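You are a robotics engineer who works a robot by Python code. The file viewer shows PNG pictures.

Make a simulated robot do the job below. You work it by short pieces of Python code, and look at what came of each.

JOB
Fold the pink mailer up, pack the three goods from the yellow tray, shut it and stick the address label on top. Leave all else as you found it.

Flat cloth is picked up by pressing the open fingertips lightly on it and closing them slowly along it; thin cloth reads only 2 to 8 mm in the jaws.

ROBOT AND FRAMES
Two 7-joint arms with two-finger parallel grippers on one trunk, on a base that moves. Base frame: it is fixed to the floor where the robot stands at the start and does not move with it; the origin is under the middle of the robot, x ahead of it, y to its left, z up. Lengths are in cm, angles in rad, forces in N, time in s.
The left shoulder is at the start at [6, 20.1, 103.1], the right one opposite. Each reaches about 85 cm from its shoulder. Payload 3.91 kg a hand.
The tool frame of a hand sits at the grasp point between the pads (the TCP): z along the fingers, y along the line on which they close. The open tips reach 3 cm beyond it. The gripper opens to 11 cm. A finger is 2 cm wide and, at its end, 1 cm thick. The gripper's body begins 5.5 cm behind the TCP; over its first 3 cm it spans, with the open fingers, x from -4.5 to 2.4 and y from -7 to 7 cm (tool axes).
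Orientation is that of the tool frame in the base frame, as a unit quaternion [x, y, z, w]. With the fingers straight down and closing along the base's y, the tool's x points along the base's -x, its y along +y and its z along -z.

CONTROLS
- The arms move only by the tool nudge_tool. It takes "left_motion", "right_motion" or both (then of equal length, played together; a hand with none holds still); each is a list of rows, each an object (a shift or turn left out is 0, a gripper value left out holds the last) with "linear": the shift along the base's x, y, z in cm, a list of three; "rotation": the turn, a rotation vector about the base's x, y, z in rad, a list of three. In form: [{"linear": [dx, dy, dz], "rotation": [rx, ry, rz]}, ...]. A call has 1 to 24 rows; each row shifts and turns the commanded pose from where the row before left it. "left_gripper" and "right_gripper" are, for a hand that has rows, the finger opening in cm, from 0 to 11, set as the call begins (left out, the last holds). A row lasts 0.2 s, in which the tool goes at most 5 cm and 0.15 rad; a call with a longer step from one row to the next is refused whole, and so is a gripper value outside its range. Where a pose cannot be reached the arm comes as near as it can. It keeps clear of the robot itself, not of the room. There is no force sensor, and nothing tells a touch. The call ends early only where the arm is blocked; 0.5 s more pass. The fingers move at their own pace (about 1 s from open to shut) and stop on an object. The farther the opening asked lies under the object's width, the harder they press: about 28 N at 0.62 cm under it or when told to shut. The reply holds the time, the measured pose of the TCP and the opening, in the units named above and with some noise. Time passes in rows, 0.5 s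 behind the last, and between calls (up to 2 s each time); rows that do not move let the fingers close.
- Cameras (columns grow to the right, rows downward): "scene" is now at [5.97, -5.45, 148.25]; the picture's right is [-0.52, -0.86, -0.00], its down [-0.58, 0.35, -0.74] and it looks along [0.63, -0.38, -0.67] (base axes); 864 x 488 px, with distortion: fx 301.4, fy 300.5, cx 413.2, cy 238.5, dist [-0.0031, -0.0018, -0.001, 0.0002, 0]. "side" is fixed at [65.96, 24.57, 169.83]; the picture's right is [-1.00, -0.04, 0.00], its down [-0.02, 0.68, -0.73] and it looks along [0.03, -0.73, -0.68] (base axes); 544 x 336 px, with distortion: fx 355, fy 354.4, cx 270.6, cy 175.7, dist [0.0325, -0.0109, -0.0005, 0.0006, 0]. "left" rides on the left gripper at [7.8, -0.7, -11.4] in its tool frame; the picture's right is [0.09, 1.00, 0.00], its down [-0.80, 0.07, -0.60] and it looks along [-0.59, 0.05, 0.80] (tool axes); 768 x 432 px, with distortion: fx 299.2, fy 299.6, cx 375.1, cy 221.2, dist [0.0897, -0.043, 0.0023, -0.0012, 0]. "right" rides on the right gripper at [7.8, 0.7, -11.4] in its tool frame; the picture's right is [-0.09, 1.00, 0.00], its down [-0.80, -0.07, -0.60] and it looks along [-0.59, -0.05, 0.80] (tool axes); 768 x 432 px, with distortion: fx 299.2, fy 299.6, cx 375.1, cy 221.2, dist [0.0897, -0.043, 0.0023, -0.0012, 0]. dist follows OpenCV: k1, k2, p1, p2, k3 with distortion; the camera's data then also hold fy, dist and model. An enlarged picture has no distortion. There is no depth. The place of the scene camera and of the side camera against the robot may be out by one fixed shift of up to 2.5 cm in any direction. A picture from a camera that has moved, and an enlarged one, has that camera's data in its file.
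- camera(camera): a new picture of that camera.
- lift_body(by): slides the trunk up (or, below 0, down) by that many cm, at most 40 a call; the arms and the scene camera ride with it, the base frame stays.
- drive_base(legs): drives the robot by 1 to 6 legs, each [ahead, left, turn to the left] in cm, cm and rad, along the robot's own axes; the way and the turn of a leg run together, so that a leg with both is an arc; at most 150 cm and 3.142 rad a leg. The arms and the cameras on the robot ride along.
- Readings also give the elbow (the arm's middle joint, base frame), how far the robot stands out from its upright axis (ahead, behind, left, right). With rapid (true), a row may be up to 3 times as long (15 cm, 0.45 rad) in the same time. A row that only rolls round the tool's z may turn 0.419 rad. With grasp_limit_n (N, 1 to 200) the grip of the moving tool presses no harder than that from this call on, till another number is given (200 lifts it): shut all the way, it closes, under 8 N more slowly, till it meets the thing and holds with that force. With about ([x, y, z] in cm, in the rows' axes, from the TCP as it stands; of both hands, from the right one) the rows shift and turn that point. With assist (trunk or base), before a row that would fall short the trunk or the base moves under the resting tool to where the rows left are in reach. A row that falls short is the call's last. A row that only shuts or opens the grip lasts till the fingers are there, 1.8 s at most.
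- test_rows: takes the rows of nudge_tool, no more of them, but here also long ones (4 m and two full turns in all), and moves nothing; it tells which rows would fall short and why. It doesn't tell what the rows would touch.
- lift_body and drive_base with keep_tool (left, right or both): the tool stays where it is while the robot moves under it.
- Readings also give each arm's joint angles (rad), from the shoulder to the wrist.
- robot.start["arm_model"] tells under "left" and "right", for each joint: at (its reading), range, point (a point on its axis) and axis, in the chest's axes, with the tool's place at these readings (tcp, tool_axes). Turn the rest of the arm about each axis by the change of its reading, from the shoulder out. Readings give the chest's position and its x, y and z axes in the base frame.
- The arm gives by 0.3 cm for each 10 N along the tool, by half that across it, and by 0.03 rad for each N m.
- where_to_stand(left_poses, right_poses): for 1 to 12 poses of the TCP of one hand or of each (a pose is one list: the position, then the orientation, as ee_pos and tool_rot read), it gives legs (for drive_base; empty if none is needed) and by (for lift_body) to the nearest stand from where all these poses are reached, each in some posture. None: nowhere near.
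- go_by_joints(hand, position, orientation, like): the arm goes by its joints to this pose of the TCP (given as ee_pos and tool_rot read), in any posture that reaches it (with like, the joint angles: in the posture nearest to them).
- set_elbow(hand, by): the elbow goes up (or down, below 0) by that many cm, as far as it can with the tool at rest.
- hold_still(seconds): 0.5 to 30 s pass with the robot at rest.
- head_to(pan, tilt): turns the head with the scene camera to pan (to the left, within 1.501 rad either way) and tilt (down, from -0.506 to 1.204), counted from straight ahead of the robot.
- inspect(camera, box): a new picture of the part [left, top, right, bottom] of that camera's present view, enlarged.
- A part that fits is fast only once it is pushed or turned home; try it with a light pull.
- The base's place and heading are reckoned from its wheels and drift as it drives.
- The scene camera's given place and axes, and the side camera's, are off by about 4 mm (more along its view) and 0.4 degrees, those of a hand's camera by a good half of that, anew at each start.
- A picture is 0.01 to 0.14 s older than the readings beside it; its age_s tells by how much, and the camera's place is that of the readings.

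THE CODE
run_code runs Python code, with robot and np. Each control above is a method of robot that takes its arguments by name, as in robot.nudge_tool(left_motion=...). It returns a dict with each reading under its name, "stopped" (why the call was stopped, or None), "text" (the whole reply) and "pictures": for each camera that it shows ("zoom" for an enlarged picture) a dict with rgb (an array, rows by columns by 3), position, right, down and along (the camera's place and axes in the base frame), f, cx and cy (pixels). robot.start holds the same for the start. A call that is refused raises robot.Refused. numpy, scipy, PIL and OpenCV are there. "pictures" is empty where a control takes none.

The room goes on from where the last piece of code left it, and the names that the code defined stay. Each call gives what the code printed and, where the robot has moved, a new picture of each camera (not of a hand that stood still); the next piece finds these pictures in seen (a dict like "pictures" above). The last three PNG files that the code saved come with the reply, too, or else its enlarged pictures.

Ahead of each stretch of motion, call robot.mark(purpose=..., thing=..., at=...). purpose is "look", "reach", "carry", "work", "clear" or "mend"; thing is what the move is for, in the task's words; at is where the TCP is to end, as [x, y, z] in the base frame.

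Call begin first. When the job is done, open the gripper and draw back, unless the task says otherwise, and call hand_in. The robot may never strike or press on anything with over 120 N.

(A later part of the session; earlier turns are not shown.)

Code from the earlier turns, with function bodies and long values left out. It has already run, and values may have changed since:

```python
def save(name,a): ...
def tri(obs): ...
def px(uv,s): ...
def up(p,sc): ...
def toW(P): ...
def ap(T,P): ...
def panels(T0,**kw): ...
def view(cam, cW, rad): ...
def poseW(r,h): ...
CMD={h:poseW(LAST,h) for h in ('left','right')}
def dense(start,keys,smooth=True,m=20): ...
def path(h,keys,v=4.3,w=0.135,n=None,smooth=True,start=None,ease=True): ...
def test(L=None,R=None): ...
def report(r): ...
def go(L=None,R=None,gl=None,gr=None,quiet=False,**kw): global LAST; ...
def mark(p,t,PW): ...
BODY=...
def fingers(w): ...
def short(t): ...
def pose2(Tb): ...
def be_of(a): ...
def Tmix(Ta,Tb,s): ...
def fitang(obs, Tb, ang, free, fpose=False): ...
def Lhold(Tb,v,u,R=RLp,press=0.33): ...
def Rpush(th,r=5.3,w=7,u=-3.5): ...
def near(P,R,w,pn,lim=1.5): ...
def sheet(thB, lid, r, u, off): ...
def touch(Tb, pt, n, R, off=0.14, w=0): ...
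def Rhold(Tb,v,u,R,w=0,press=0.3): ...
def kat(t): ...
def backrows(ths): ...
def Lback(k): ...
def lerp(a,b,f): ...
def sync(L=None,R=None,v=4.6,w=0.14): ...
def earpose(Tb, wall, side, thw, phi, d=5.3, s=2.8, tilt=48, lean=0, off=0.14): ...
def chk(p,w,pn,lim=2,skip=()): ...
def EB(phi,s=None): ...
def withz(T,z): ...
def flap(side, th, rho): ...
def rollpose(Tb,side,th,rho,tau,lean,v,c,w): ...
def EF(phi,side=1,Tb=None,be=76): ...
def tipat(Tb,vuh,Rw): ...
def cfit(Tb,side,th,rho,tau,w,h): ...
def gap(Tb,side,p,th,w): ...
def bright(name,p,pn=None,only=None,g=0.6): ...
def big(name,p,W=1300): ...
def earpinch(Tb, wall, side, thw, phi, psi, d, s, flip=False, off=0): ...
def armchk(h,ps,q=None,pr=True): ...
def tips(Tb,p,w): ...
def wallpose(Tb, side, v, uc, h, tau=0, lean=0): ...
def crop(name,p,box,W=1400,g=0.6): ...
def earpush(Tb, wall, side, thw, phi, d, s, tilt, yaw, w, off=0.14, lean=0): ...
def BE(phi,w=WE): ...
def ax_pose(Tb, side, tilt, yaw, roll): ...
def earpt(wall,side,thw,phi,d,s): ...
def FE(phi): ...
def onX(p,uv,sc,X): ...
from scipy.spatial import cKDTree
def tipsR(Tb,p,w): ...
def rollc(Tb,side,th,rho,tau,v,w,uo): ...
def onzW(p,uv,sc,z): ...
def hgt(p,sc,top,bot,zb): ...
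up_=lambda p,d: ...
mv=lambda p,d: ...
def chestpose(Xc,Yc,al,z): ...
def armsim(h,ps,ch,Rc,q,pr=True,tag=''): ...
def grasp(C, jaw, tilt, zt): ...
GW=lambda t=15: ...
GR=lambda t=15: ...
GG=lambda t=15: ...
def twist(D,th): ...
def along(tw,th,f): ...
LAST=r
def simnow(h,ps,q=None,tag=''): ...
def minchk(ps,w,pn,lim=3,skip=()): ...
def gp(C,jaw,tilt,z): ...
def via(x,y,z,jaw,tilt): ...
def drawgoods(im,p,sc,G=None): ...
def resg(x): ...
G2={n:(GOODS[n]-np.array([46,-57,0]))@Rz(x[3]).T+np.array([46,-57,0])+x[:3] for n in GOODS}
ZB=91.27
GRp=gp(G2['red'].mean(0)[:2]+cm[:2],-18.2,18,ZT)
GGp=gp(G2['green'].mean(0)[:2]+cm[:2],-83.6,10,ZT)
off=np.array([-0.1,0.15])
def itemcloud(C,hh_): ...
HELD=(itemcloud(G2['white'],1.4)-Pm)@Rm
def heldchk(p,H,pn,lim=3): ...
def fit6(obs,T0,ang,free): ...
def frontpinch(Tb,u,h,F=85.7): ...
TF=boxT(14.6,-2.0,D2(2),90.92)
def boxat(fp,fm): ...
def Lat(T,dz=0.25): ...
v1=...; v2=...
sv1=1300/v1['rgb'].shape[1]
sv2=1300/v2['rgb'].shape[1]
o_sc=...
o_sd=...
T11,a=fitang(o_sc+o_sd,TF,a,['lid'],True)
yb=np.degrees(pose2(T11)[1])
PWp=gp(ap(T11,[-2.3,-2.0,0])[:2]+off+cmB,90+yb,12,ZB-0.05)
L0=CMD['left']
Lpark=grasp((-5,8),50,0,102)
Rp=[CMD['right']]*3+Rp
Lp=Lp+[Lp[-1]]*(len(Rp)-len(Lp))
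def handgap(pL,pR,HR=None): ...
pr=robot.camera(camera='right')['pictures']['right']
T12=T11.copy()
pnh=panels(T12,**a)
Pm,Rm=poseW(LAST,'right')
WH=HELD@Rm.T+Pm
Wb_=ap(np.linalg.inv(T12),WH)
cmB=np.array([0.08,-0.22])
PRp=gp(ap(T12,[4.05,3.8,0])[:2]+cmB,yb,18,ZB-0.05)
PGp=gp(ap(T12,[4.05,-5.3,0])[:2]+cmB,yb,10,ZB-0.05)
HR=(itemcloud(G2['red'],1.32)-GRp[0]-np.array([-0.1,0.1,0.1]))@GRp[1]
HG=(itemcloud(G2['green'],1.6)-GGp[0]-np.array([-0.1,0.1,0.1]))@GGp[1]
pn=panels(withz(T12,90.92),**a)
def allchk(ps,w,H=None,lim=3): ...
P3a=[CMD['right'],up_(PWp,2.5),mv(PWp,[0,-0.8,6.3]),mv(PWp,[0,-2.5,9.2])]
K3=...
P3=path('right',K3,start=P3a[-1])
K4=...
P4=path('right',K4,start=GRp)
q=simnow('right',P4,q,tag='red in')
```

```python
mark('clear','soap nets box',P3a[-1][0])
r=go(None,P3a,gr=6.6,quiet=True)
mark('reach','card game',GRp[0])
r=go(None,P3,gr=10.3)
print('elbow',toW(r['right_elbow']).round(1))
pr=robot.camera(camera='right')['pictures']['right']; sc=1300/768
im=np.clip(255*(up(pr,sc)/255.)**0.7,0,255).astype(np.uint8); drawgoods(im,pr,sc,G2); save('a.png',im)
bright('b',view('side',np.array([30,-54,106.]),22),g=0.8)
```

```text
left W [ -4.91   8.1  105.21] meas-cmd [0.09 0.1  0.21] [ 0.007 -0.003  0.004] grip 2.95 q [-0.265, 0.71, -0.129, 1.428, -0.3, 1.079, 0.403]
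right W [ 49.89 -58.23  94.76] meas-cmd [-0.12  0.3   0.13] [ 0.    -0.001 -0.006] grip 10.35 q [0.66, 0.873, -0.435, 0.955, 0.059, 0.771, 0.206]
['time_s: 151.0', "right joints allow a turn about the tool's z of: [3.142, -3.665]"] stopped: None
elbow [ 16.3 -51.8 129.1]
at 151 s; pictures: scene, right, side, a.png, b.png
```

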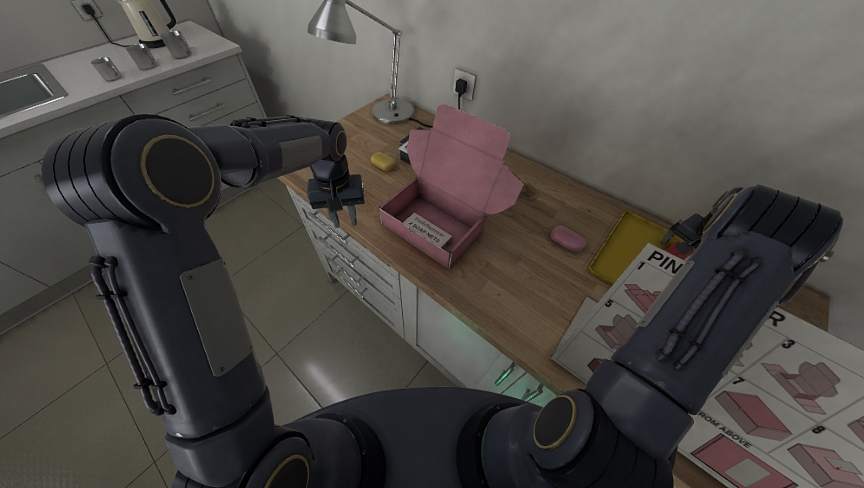

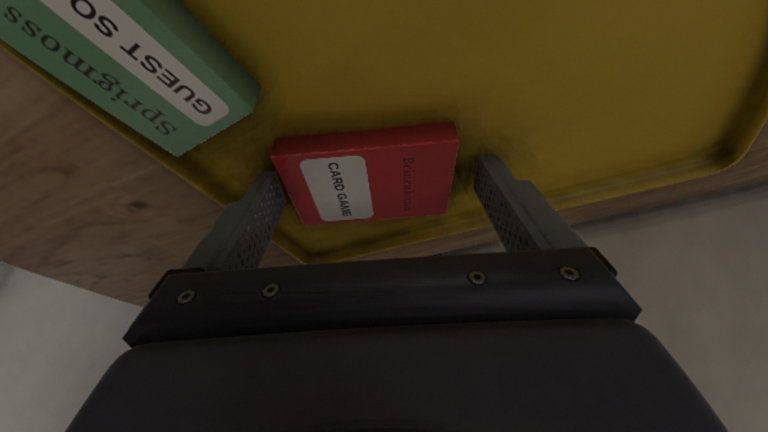

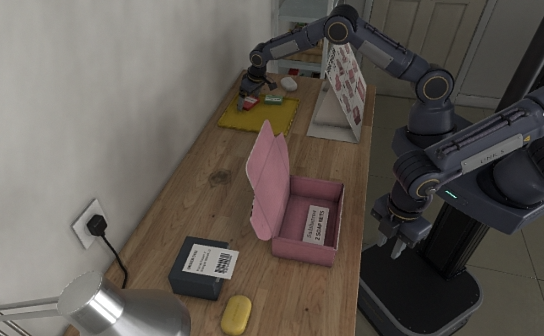

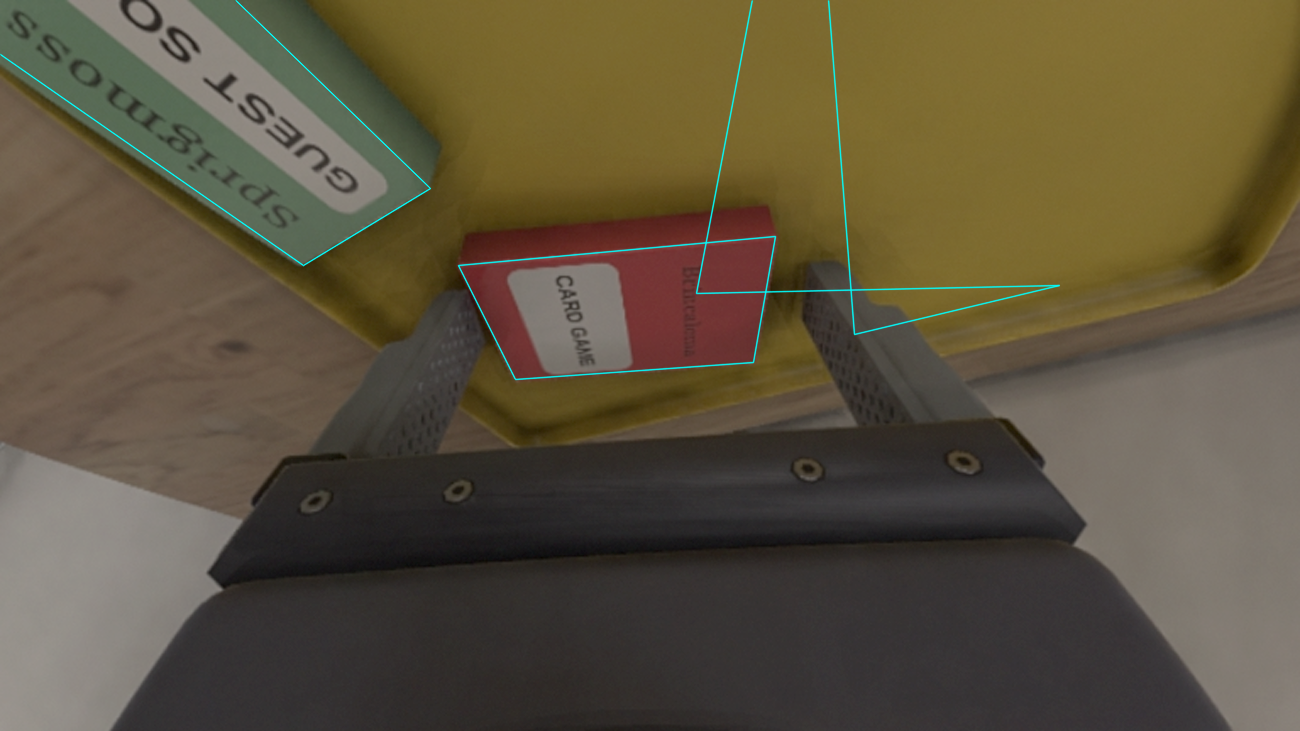

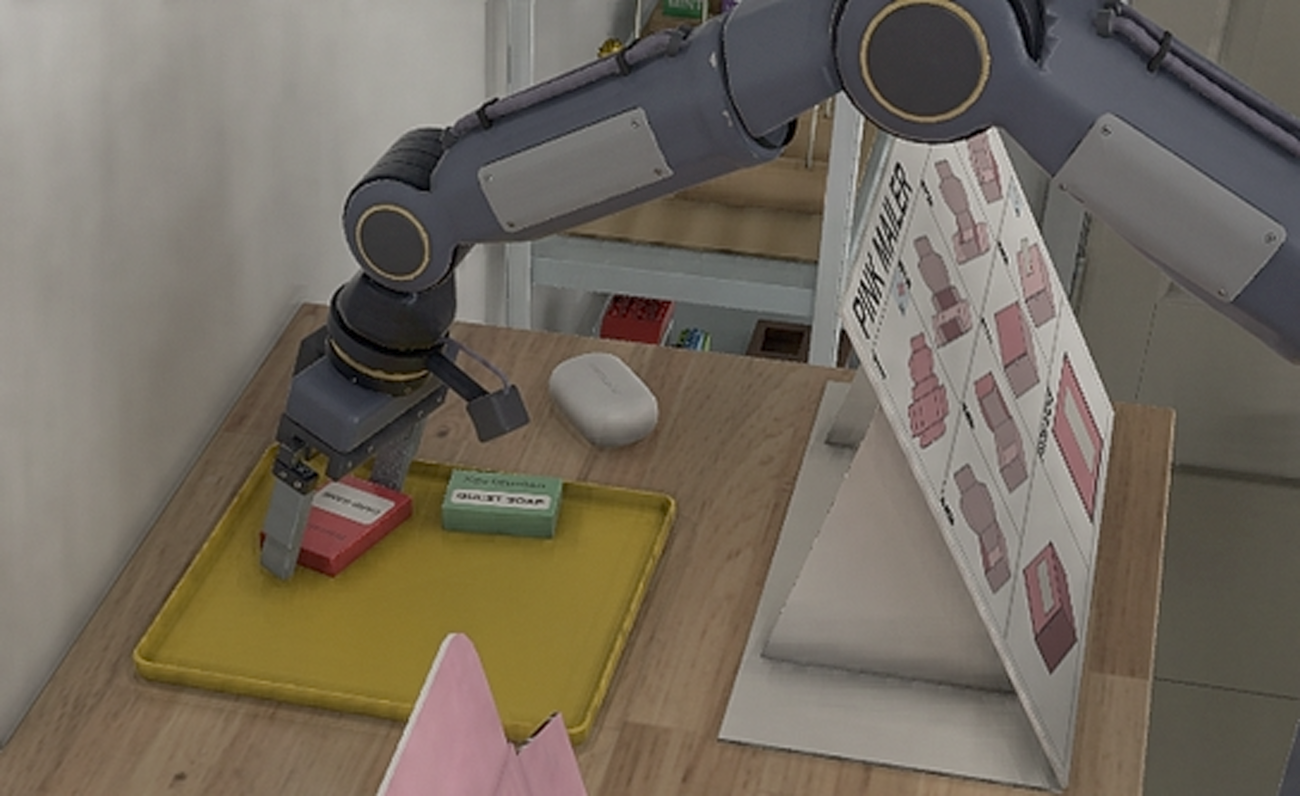

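```python
Pm,Rm=poseW(LAST,'right'); HR=(itemcloud(G2['red'],1.32)-Pm)@Rm; HR[:,1]-=HR[:,1].mean()
Q=ap(np.linalg.inv(T12),HR@PRp[1].T+PRp[0]-np.r_[cmB,0]+np.array([0,0,0.25])); print(Q.min(0).round(2),Q.max(0).round(2))
dv=4.2-(Q[:,0].min()+Q[:,0].max())/2; PRp=mv(PRp,[dv,0,0]); print(dv)
K4=[up_(GRp,4.5),via(45,-49,100.5,-12,18),via(32,-36,102.5,-3,18),via(20,-26,103,1,18),via(16.5,-12,102.5,2,18),mv(PRp,[-0.6,-1,8.5]),mv(PRp,[-0.15,0,4.5]),up_(PRp,2.2)]
P4=path('right',K4,start=GRp); print(len(P4),allchk(dense(GRp,P4,False,2),8.6,HR))
mark('carry','card game',PRp[0])
r=go(None,[CMD['right']],gr=0,grasp_limit_n=18)
if 8.2<r['right_grip_width']<9.0:
    r=go(None,P4)
    pr=robot.camera(camera='right')['pictures']['right']; bright('a',pr,pnh,only=['B','base'])
    bright('b',view('scene',ap(T11,[0,0,4]),12)); bright('c',view('side',ap(T11,[2,2,4]),11))
```

```text
[ 1.34 -0.5  -0.06] [6.97 8.1  1.27]
0.04469627787137842
21 ({'fing-sL': (1.7, 40), 'fing-iL': (1.7, 40), 'fing-B': (2.7, 42), 'fing-beL': (2.1, 40), 'fing-oL': (2.4, 40), 'item-B': (0.7, 42), 'item-lid': (1.3, 39)}, 43)
left W [ -4.91   8.1  105.21] meas-cmd [0.09 0.1  0.21] [ 0.007 -0.003  0.004] grip 2.95 q [-0.265, 0.71, -0.129, 1.428, -0.3, 1.079, 0.403]
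right W [ 49.92 -58.22  94.78] meas-cmd [-0.09  0.31  0.15] [-0.002  0.003 -0.007] grip 8.52 q [0.66, 0.874, -0.435, 0.949, 0.059, 0.778, 0.206]
['time_s: 152.4', "right joints allow a turn about the tool's z of: [3.142, -3.665]"] stopped: None
left W [ -4.89   8.02 105.05] meas-cmd [0.11 0.02 0.05] [ 0.008 -0.005  0.004] grip 2.95 q [-0.267, 0.709, -0.131, 1.429, -0.3, 1.077, 0.405]
right W [17.97  1.43 96.74] meas-cmd [-0.04  0.19  0.19] [-0.     0.005 -0.007] grip 8.52 q [-0.511, 1.225, -0.442, 0.962, -0.232, 0.974, 1.206]
['time_s: 157.7', "right joints allow a turn about the tool's z of: [2.094, -4.538]"] stopped: None
at 158 s; pictures: scene, right, side, a.png, b.png, c.png
```

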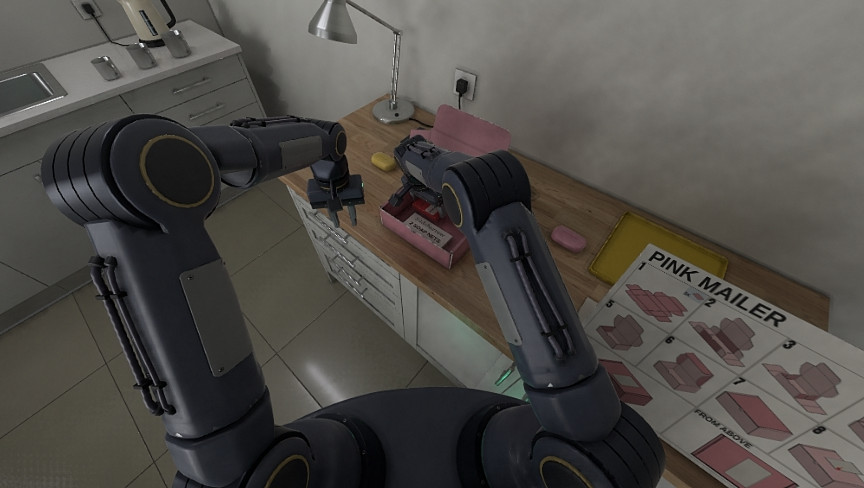

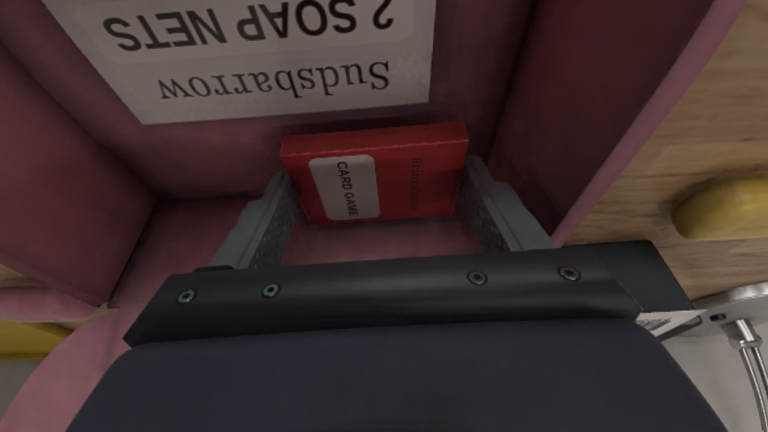

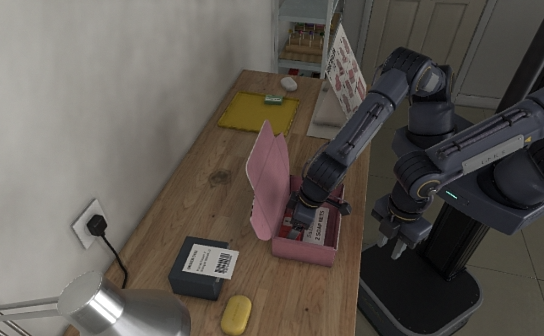

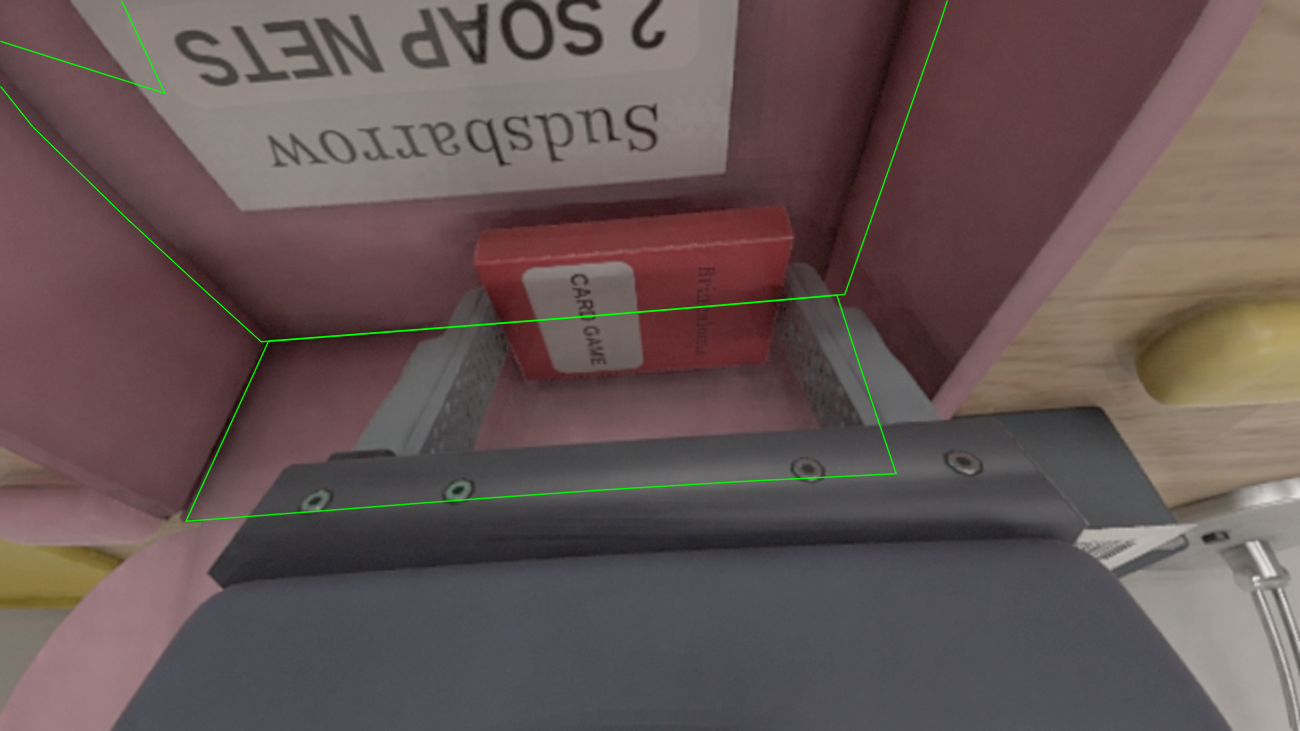

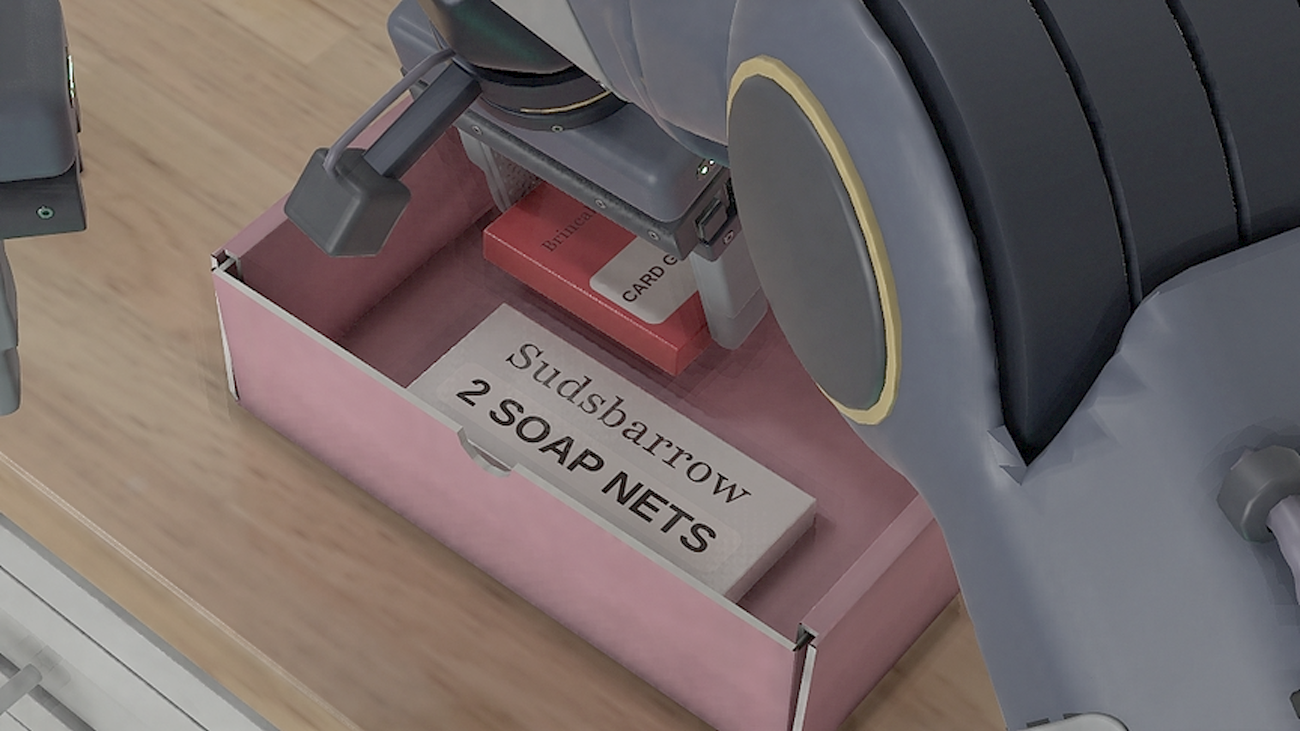

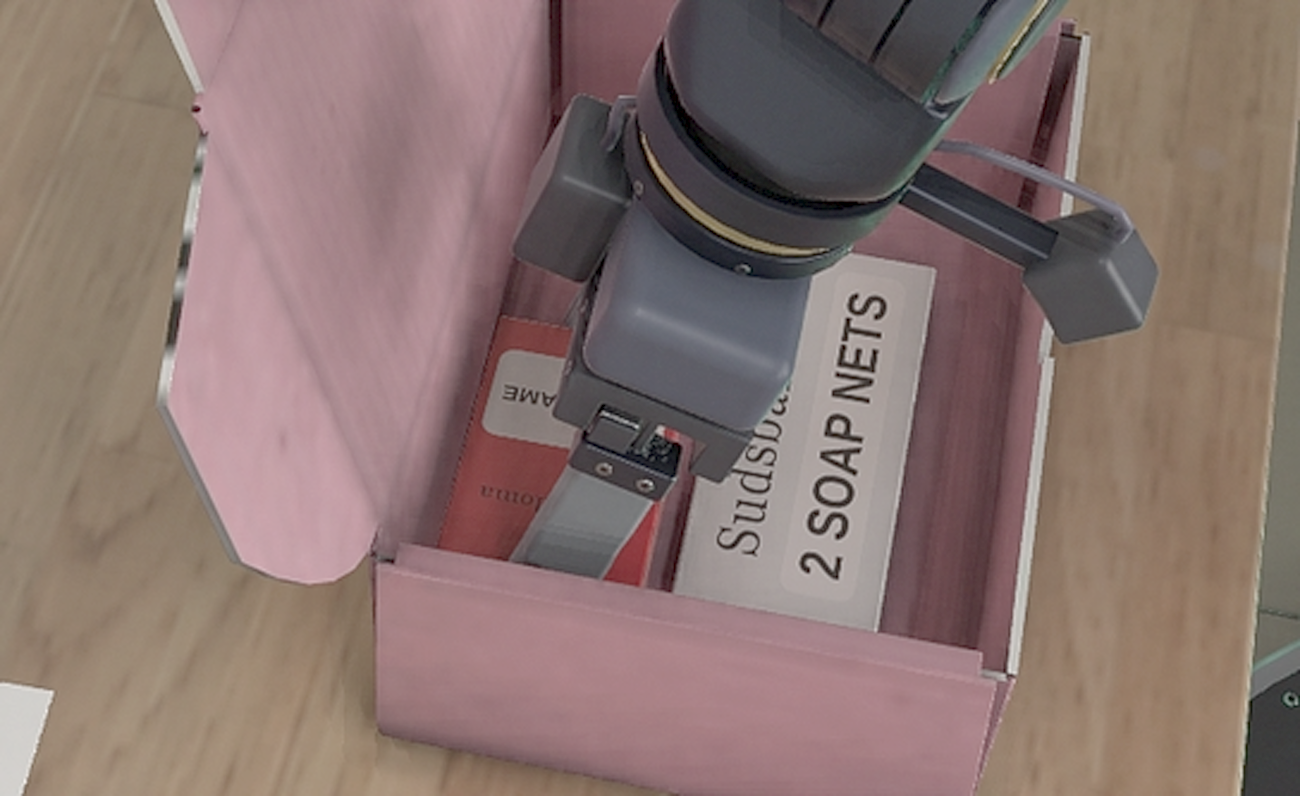

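```python
print(CMD['right'][0].round(2), PRp[0].round(2), PGp[0].round(2), GGp[0].round(2), yb)
report(LAST)
p=view('scene',ap(T11,[0,0,5]),17); bright('a',p,pn,only=None,g=0.8)
p=view('side',ap(T11,[0,0,5]),17); bright('b',p,None,g=0.8)
p=robot.camera(camera='right')['pictures']['right']; bright('c',p,None,g=0.7)
```

```text
[18.01  1.24 96.55] [18.01  1.24 94.35] [18.67 -7.84 94.33] [ 41.37 -63.04  94.61] 1.9365973475421823
left W [ -4.89   8.02 105.05] meas-cmd [0.11 0.02 0.05] [ 0.008 -0.005  0.004] grip 2.95 q [-0.267, 0.709, -0.131, 1.429, -0.3, 1.077, 0.405]
right W [17.97  1.43 96.74] meas-cmd [-0.04  0.19  0.19] [-0.     0.005 -0.007] grip 8.52 q [-0.511, 1.225, -0.442, 0.962, -0.232, 0.974, 1.206]
['time_s: 157.7', "right joints allow a turn about the tool's z of: [2.094, -4.538]"] stopped: None
at 158 s; pictures: a.png, b.png, c.png
```

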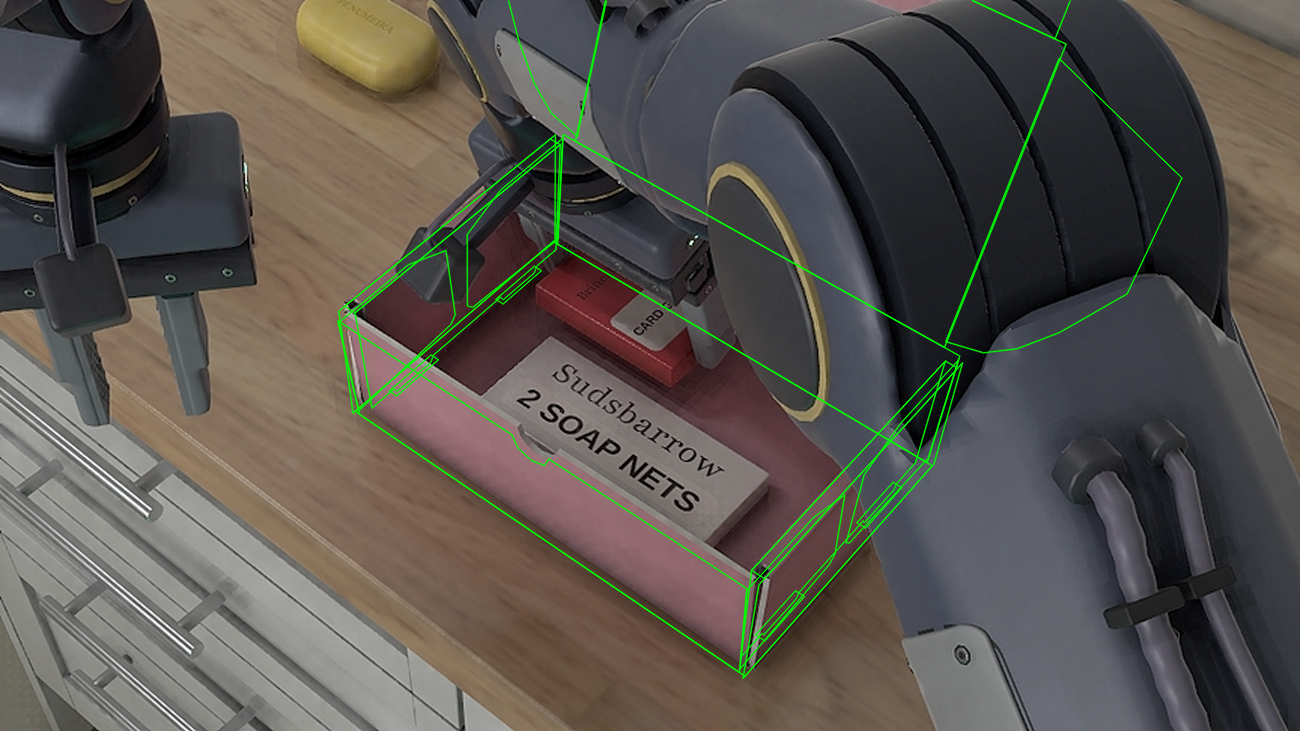

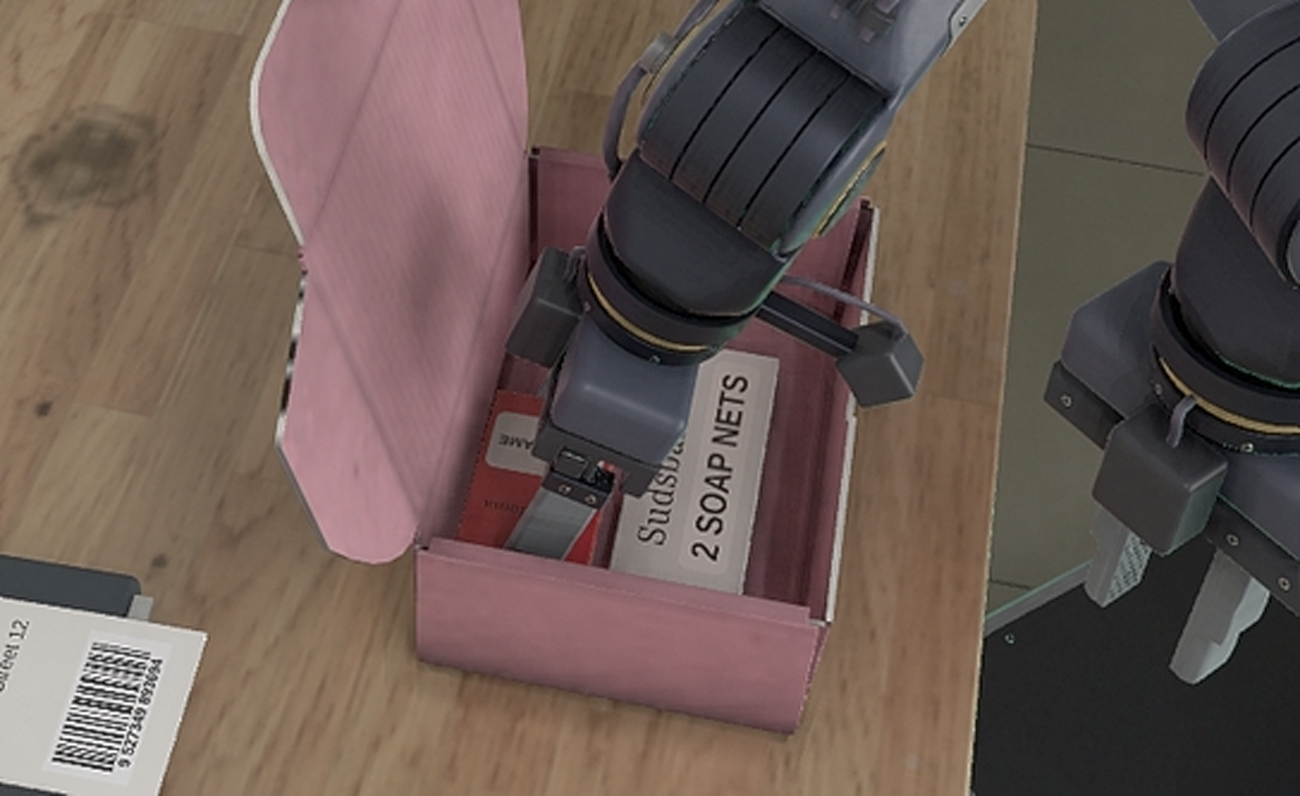

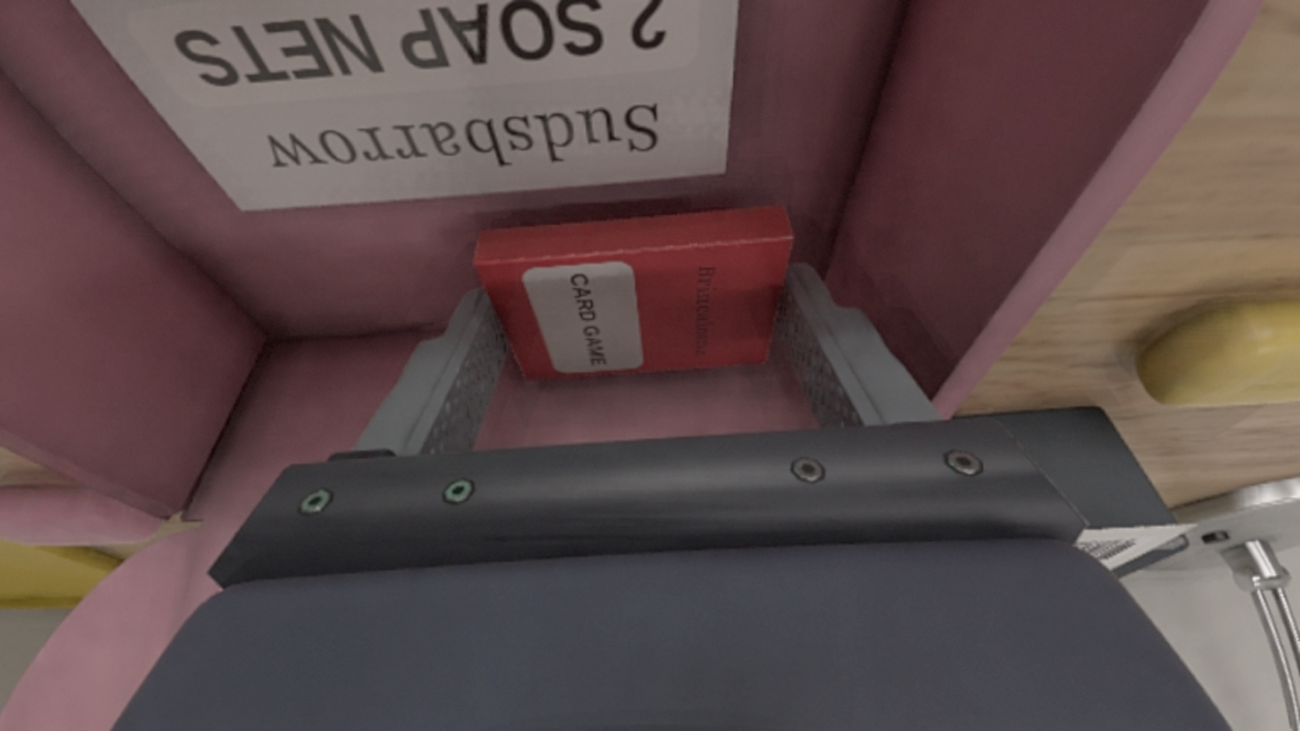

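```python
print('place',allchk([PRp],8.52,HR if 'HR' in globals() else None)); print('open',allchk([PRp],9.6))
ks=[up_(PRp,8.5),via(15.5,-11,102.8,0,16),via(18.5,-26,103,-12,14),via(31,-38,102.5,-38,12),via(39,-53,100,-68,10),up_(GGp,4)]
ps=path('right',ks,start=PRp); print(allchk(dense(PRp,ks),9.6,lim=4)); q=simnow('right',[PRp]+ps+[GGp]); print(len(ps))
print(G2['green'].round(2))
```

```text
place ({'body-feL': (2.8, 0), 'body-beL': (3.0, 0), 'body-oL': (2.5, 0), 'body-sL': (1.9, 0), 'body-iL': (1.9, 0), 'fing-B': (2.6, 0), 'fing-feL': (2.9, 0), 'fing-beL': (2.1, 0), 'fing-oL': (2.4, 0), 'fing-sL': (1.8, 0), 'fing-iL': (1.8, 0), 'item-B': (0.6, 0)}, 1)
open ({'body-feL': (2.8, 0), 'body-beL': (3.0, 0), 'body-oL': (2.5, 0), 'body-sL': (1.9, 0), 'body-iL': (1.9, 0), 'fing-B': (2.6, 0), 'fing-feL': (2.5, 0), 'fing-beL': (1.6, 0), 'fing-oL': (1.9, 0), 'fing-sL': (1.2, 0), 'fing-iL': (1.2, 0)}, 1)
({'body-F': (3.2, 0), 'body-B': (3.7, 0), 'body-lid': (3.0, 0), 'body-feL': (2.8, 0), 'body-beL': (3.0, 0), 'body-oL': (2.5, 0), 'body-sL': (1.9, 0), 'body-iL': (1.9, 0), 'fing-B': (2.6, 0), 'fing-feL': (2.5, 0), 'fing-beL': (1.6, 0), 'fing-oL': (1.9, 0), 'fing-sL': (1.2, 0), 'fing-iL': (1.2, 0), 'fing-lid': (2.9, 12), 'fing-wL': (3.3, 12)}, 121)
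 right err 0.00 marg 0.79 card 4.3 q4min 0.96 |q6|min 0.79 q [ 0.56  0.85 -0.75  1.1   0.23  0.97  1.17] elb [ 16. -49. 130.] wr [ 41. -60. 115.]
21
[[ 44.55 -60.94  92.87]
 [ 45.07 -65.46  92.87]
 [ 38.11 -66.25  92.87]
 [ 37.59 -61.69  92.87]]
at 158 s; pictures: none, as the robot has not moved
```

```python
mark('carry','card game (second of the goods)',PRp[0])
go(R=path('right',[PRp],v=1.5,ease=False),quiet=True); report(LAST)
mark('reach','green soap (third of the goods)',up_(GGp,4)[0])
go(R=[CMD['right']]*2+path('right',ks),gr=9.5)
p=view('scene',ap(T11,[0,0,5]),17); bright('a',p,pn,only=None,g=0.8)
p=robot.camera(camera='right')['pictures']['right']; sc=1300/768; im=up(p,sc); drawgoods(im,p,sc,{'g':G2['green']}); save('b.png',im)
```

```text
left W [ -4.93   7.99 105.08] meas-cmd [ 0.07 -0.01  0.08] [ 0.008 -0.005  0.004] grip 2.95 q [-0.267, 0.709, -0.131, 1.429, -0.3, 1.077, 0.405]
right W [18.05  1.34 94.78] meas-cmd [0.04 0.1  0.43] [-0.002  0.005 -0.007] grip 8.53 q [-0.501, 1.258, -0.443, 0.963, -0.23, 0.941, 1.216]
['time_s: 158.5', "right joints allow a turn about the tool's z of: [2.094, -4.538]"] stopped: None
left W [ -4.87   8.11 105.11] meas-cmd [0.13 0.11 0.11] [ 0.007 -0.003  0.004] grip 2.95 q [-0.265, 0.71, -0.129, 1.428, -0.3, 1.079, 0.403]
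right W [ 41.36 -62.94  98.95] meas-cmd [-0.02  0.09  0.34] [ 0.001  0.005 -0.003] grip 9.53 q [0.517, 0.784, -0.768, 1.087, 0.195, 1.061, 1.185]
['time_s: 164.7', "right joints allow a turn about the tool's z of: [2.094, -4.538]"] stopped: None
at 165 s; pictures: scene, right, side, a.png, b.png
```

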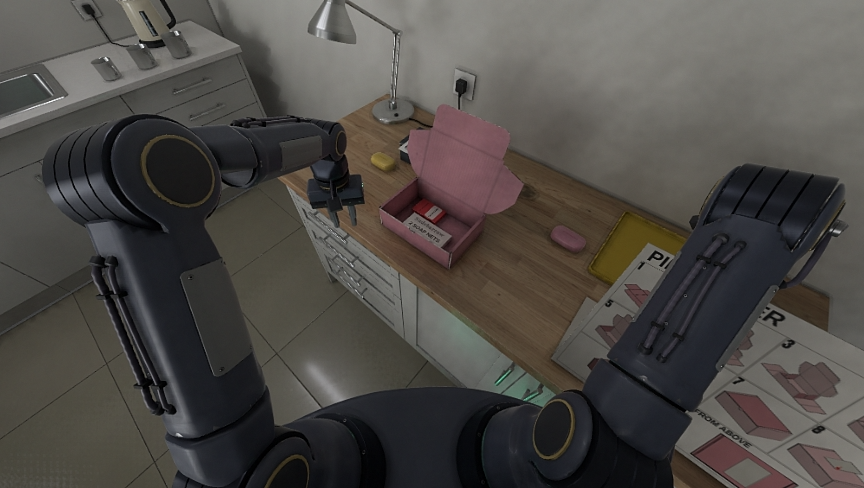

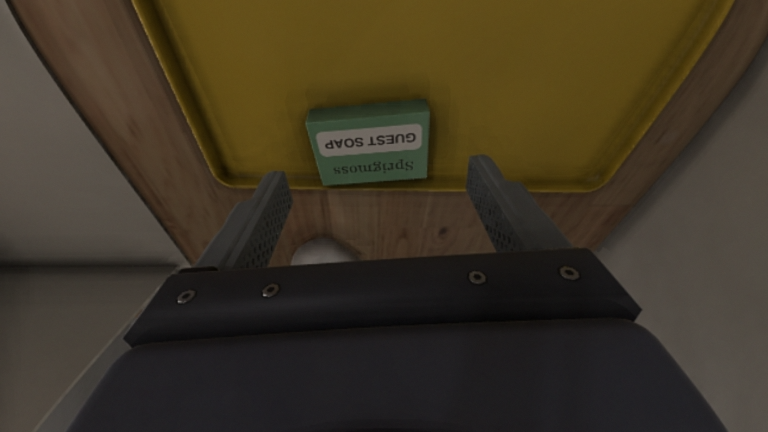

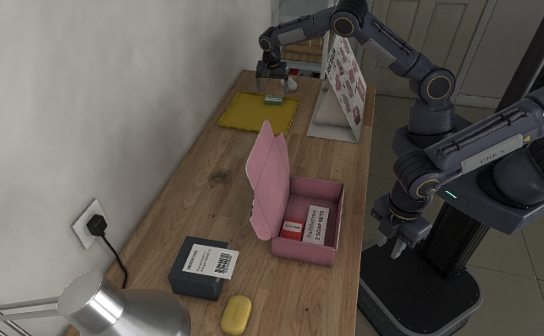

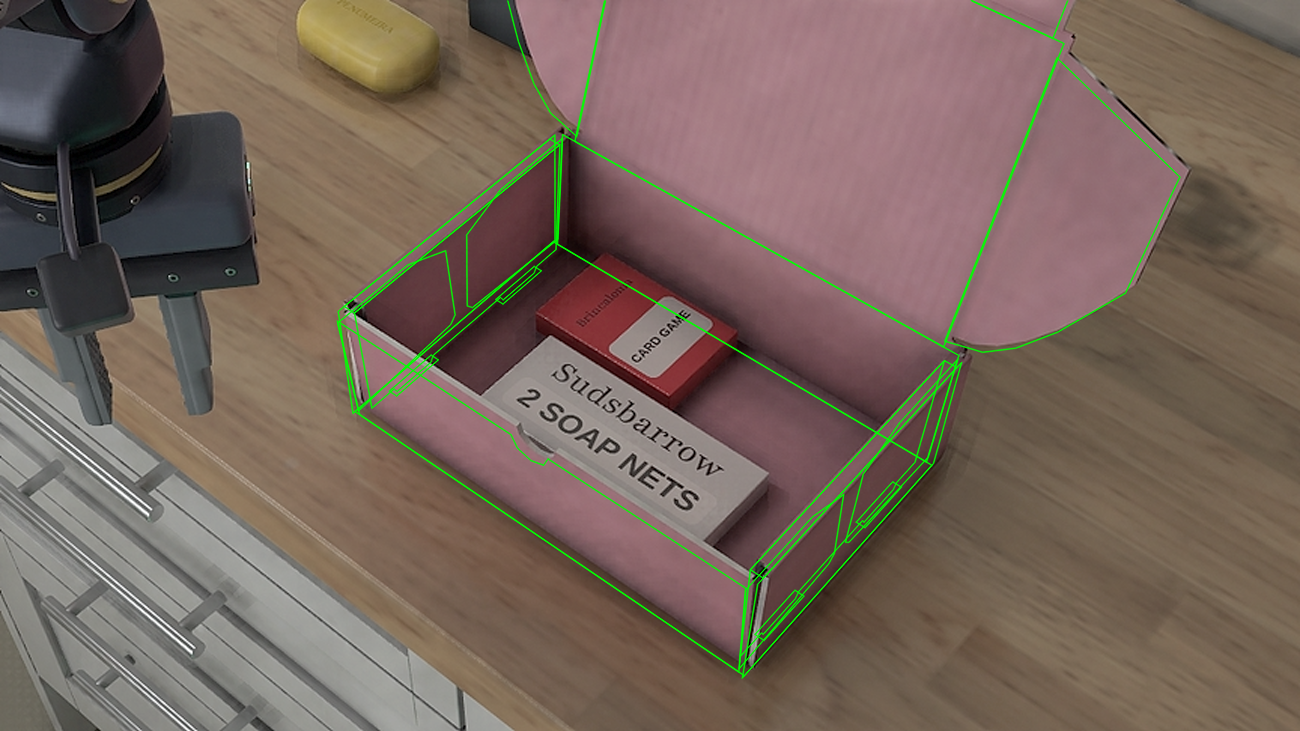

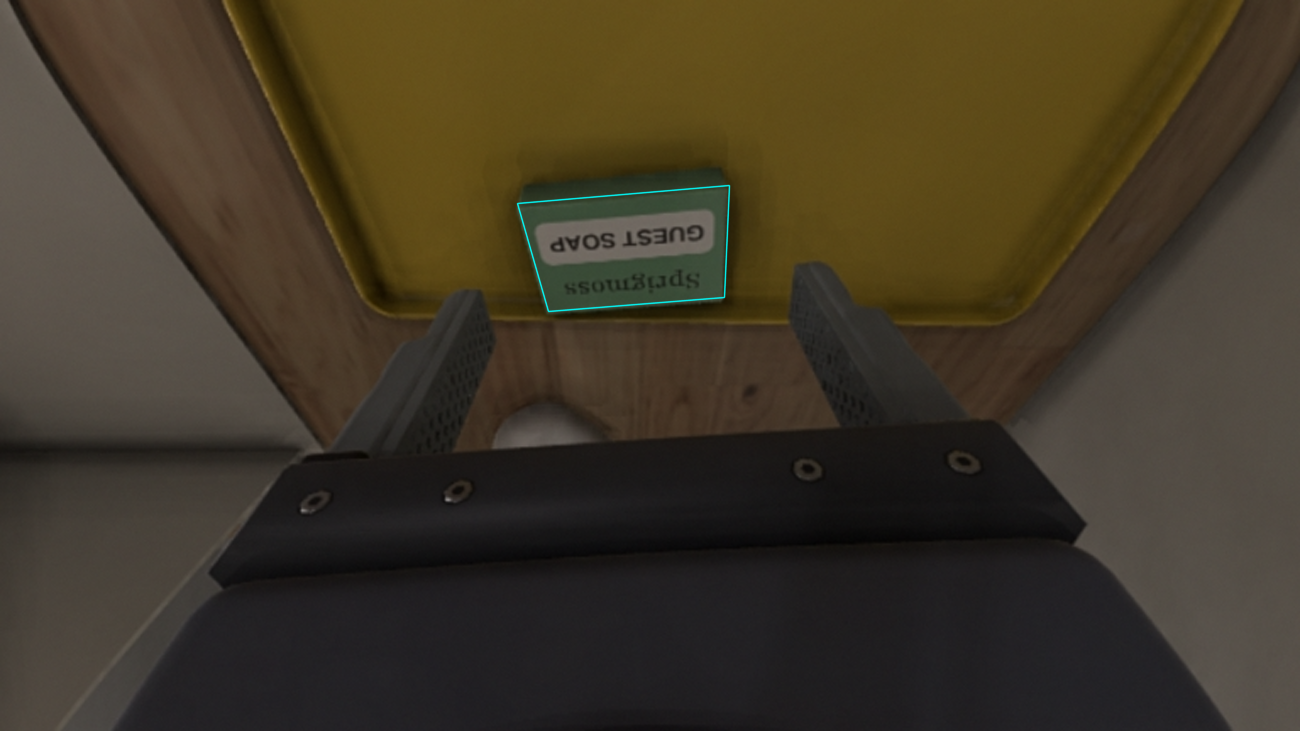

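```python
PGp2=up_(PGp,0.12)
kb=[up_(GGp,4),via(39,-53,100.5,-68,10),via(31,-38,102.5,-38,12),via(18,-26,103,-12,13),via(15.8,-16,102.6,-2,12),mv(up_(PGp2,10.2),(-1.2,-1.0,0)),up_(PGp2,7.5),up_(PGp2,2.2)]
ps=path('right',kb,start=GGp); print(allchk(dense(GGp,kb),7.0,HG,lim=4)); q=simnow('right',[GGp]+ps+[PGp2]); print(len(ps))
print(allchk([PGp2],7.0,HG),allchk([PGp2],7.8))
print(min(handgap(CMD['left'],p_,HG) for p_ in ps))
```

```text
({'fing-oR': (1.2, 153), 'fing-sR': (0.6, 153), 'fing-iR': (0.6, 153), 'fing-beR': (0.9, 155), 'fing-lid': (2.9, 143), 'fing-wR': (3.1, 140), 'fing-B': (2.7, 157), 'body-lid': (2.3, 160), 'body-wR': (3.5, 159), 'fing-feR': (3.3, 160), 'body-oR': (3.4, 160), 'body-sR': (3.4, 160), 'body-iR': (3.4, 160), 'item-oR': (2.8, 138), 'item-sR': (2.2, 137), 'item-iR': (2.2, 137), 'item-beR': (2.5, 141), 'item-lid': (1.5, 140), 'item-wR': (2.3, 138), 'item-B': (1.2, 160), 'item-feR': (3.5, 160)}, 161)
 right err 0.00 marg 0.79 card 4.3 q4min 1.09 |q6|min 0.80 q [-0.43  1.05 -0.43  1.31 -0.16  0.8   1.05] elb [  1. -28. 134.] wr [ 15.  -8. 115.]
20
({'body-B': (2.8, 0), 'body-lid': (1.7, 0), 'body-feR': (2.7, 0), 'body-beR': (2.0, 0), 'body-oR': (1.3, 0), 'body-sR': (1.2, 0), 'body-iR': (1.2, 0), 'fing-B': (2.6, 0), 'fing-feR': (3.0, 0), 'fing-beR': (0.9, 0), 'fing-oR': (1.2, 0), 'fing-sR': (0.6, 0), 'fing-iR': (0.6, 0), 'item-B': (1.1, 0), 'item-beR': (2.5, 0), 'item-oR': (2.8, 0), 'item-iR': (2.2, 0)}, 1) ({'body-B': (2.8, 0), 'body-lid': (1.7, 0), 'body-feR': (2.7, 0), 'body-beR': (2.0, 0), 'body-oR': (1.3, 0), 'body-sR': (1.2, 0), 'body-iR': (1.2, 0), 'fing-B': (2.6, 0), 'fing-feR': (2.9, 0), 'fing-beR': (0.5, 0), 'fing-oR': (0.8, 0), 'fing-sR': (0.2, 0), 'fing-iR': (0.2, 0)}, 1)
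12.091598307476284
at 165 s; pictures: none, as the robot has not moved
```

```python
pa=view('scene',ap(T11,[3,-1,2]),9); bright('a',pa,None,g=0.7)
pb=view('side',ap(T11,[3,-1,2]),9); bright('b',pb,None,g=0.7)
print({k:v.round(2) for k,v in G2.items()})
```

```text
{'white': array([[ 54.73, -46.75,  92.67],
       [ 54.57, -52.28,  92.67],
       [ 41.13, -51.95,  92.67],
       [ 41.24, -46.58,  92.67]]), 'red': array([[ 54.75, -55.63,  92.59],
       [ 52.08, -63.79,  92.59],
       [ 46.85, -62.08,  92.59],
       [ 49.47, -53.89,  92.59]]), 'green': array([[ 44.55, -60.94,  92.87],
       [ 45.07, -65.46,  92.87],
       [ 38.11, -66.25,  92.87],
       [ 37.59, -61.69,  92.87]])}
at 165 s; pictures: a.png, b.png
```

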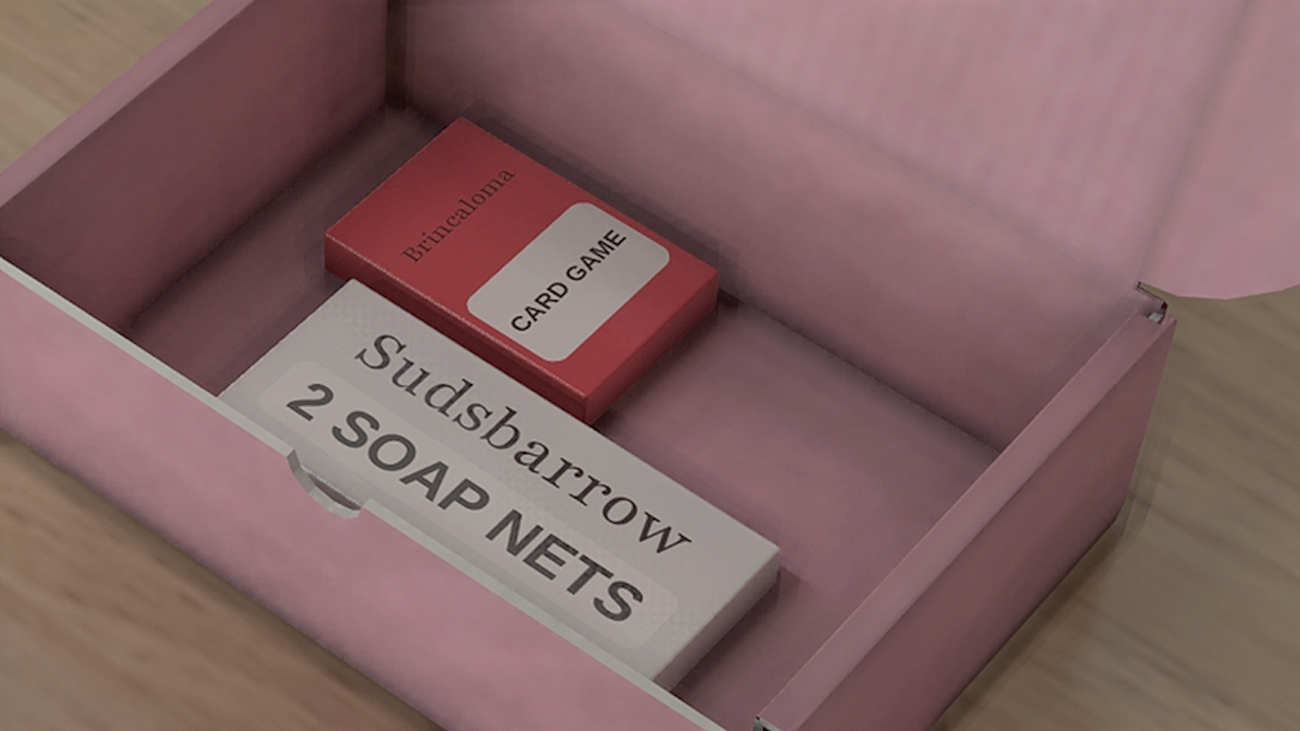

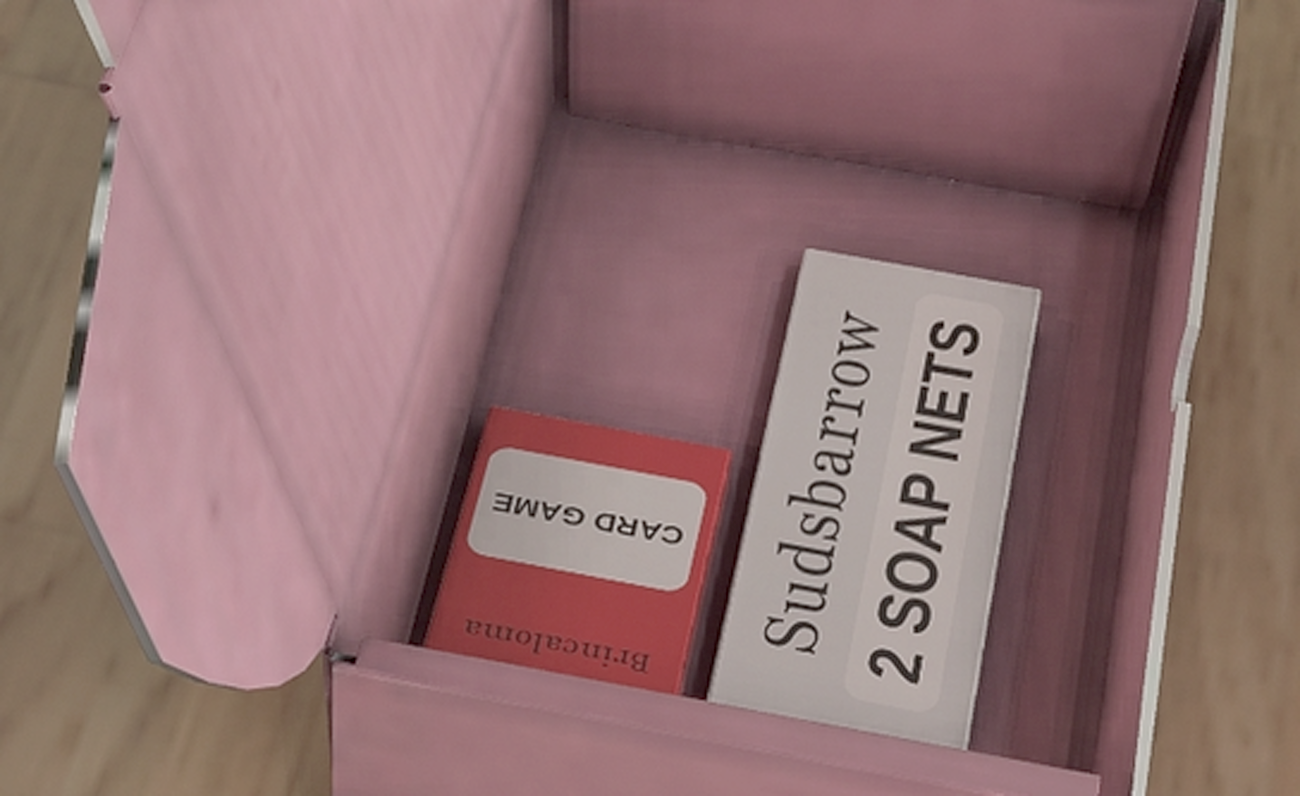

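```python
Ti=np.linalg.inv(T11)
sa=1300/pa['rgb'].shape[1]; sb=1300/pb['rgb'].shape[1]
for ua,ub in (((718,271),(492,406)),((586,396),(729,450)),((779,550),(806,249)),):
    X,r_=tri([(pa,*px(ua,sa)),(pb,*px(ub,sb))]); print(ap(Ti,toW(X)).round(2),r_)
for uv in ((570,112),(1140,208)): print('floor/right wall',ap(Ti,onzW(pb,uv,sb,90.92)).round(2))
for uv in ((493,406),(729,450)): print('red top',ap(Ti,onzW(pb,uv,sb,90.92+1.32)).round(2))
print('PG in box',ap(np.linalg.inv(T12),PGp[0]+3*PGp[1][:,2]).round(2))
```

```text
[ 6.71 -0.28  1.78] [0.12 0.12]
[ 1.27 -0.21  1.75] [0.14 0.14]
[ 0.42 -6.66  1.71] [0.13 0.13]
floor/right wall [  6.75 -11.39   0.  ]
floor/right wall [ -7.33 -11.22   0.  ]
red top [ 6.64 -0.57  1.32]
red top [ 1.18 -0.46  1.32]
PG in box [ 4.12 -5.52  0.21]
at 165 s; pictures: none, as the robot has not moved
```

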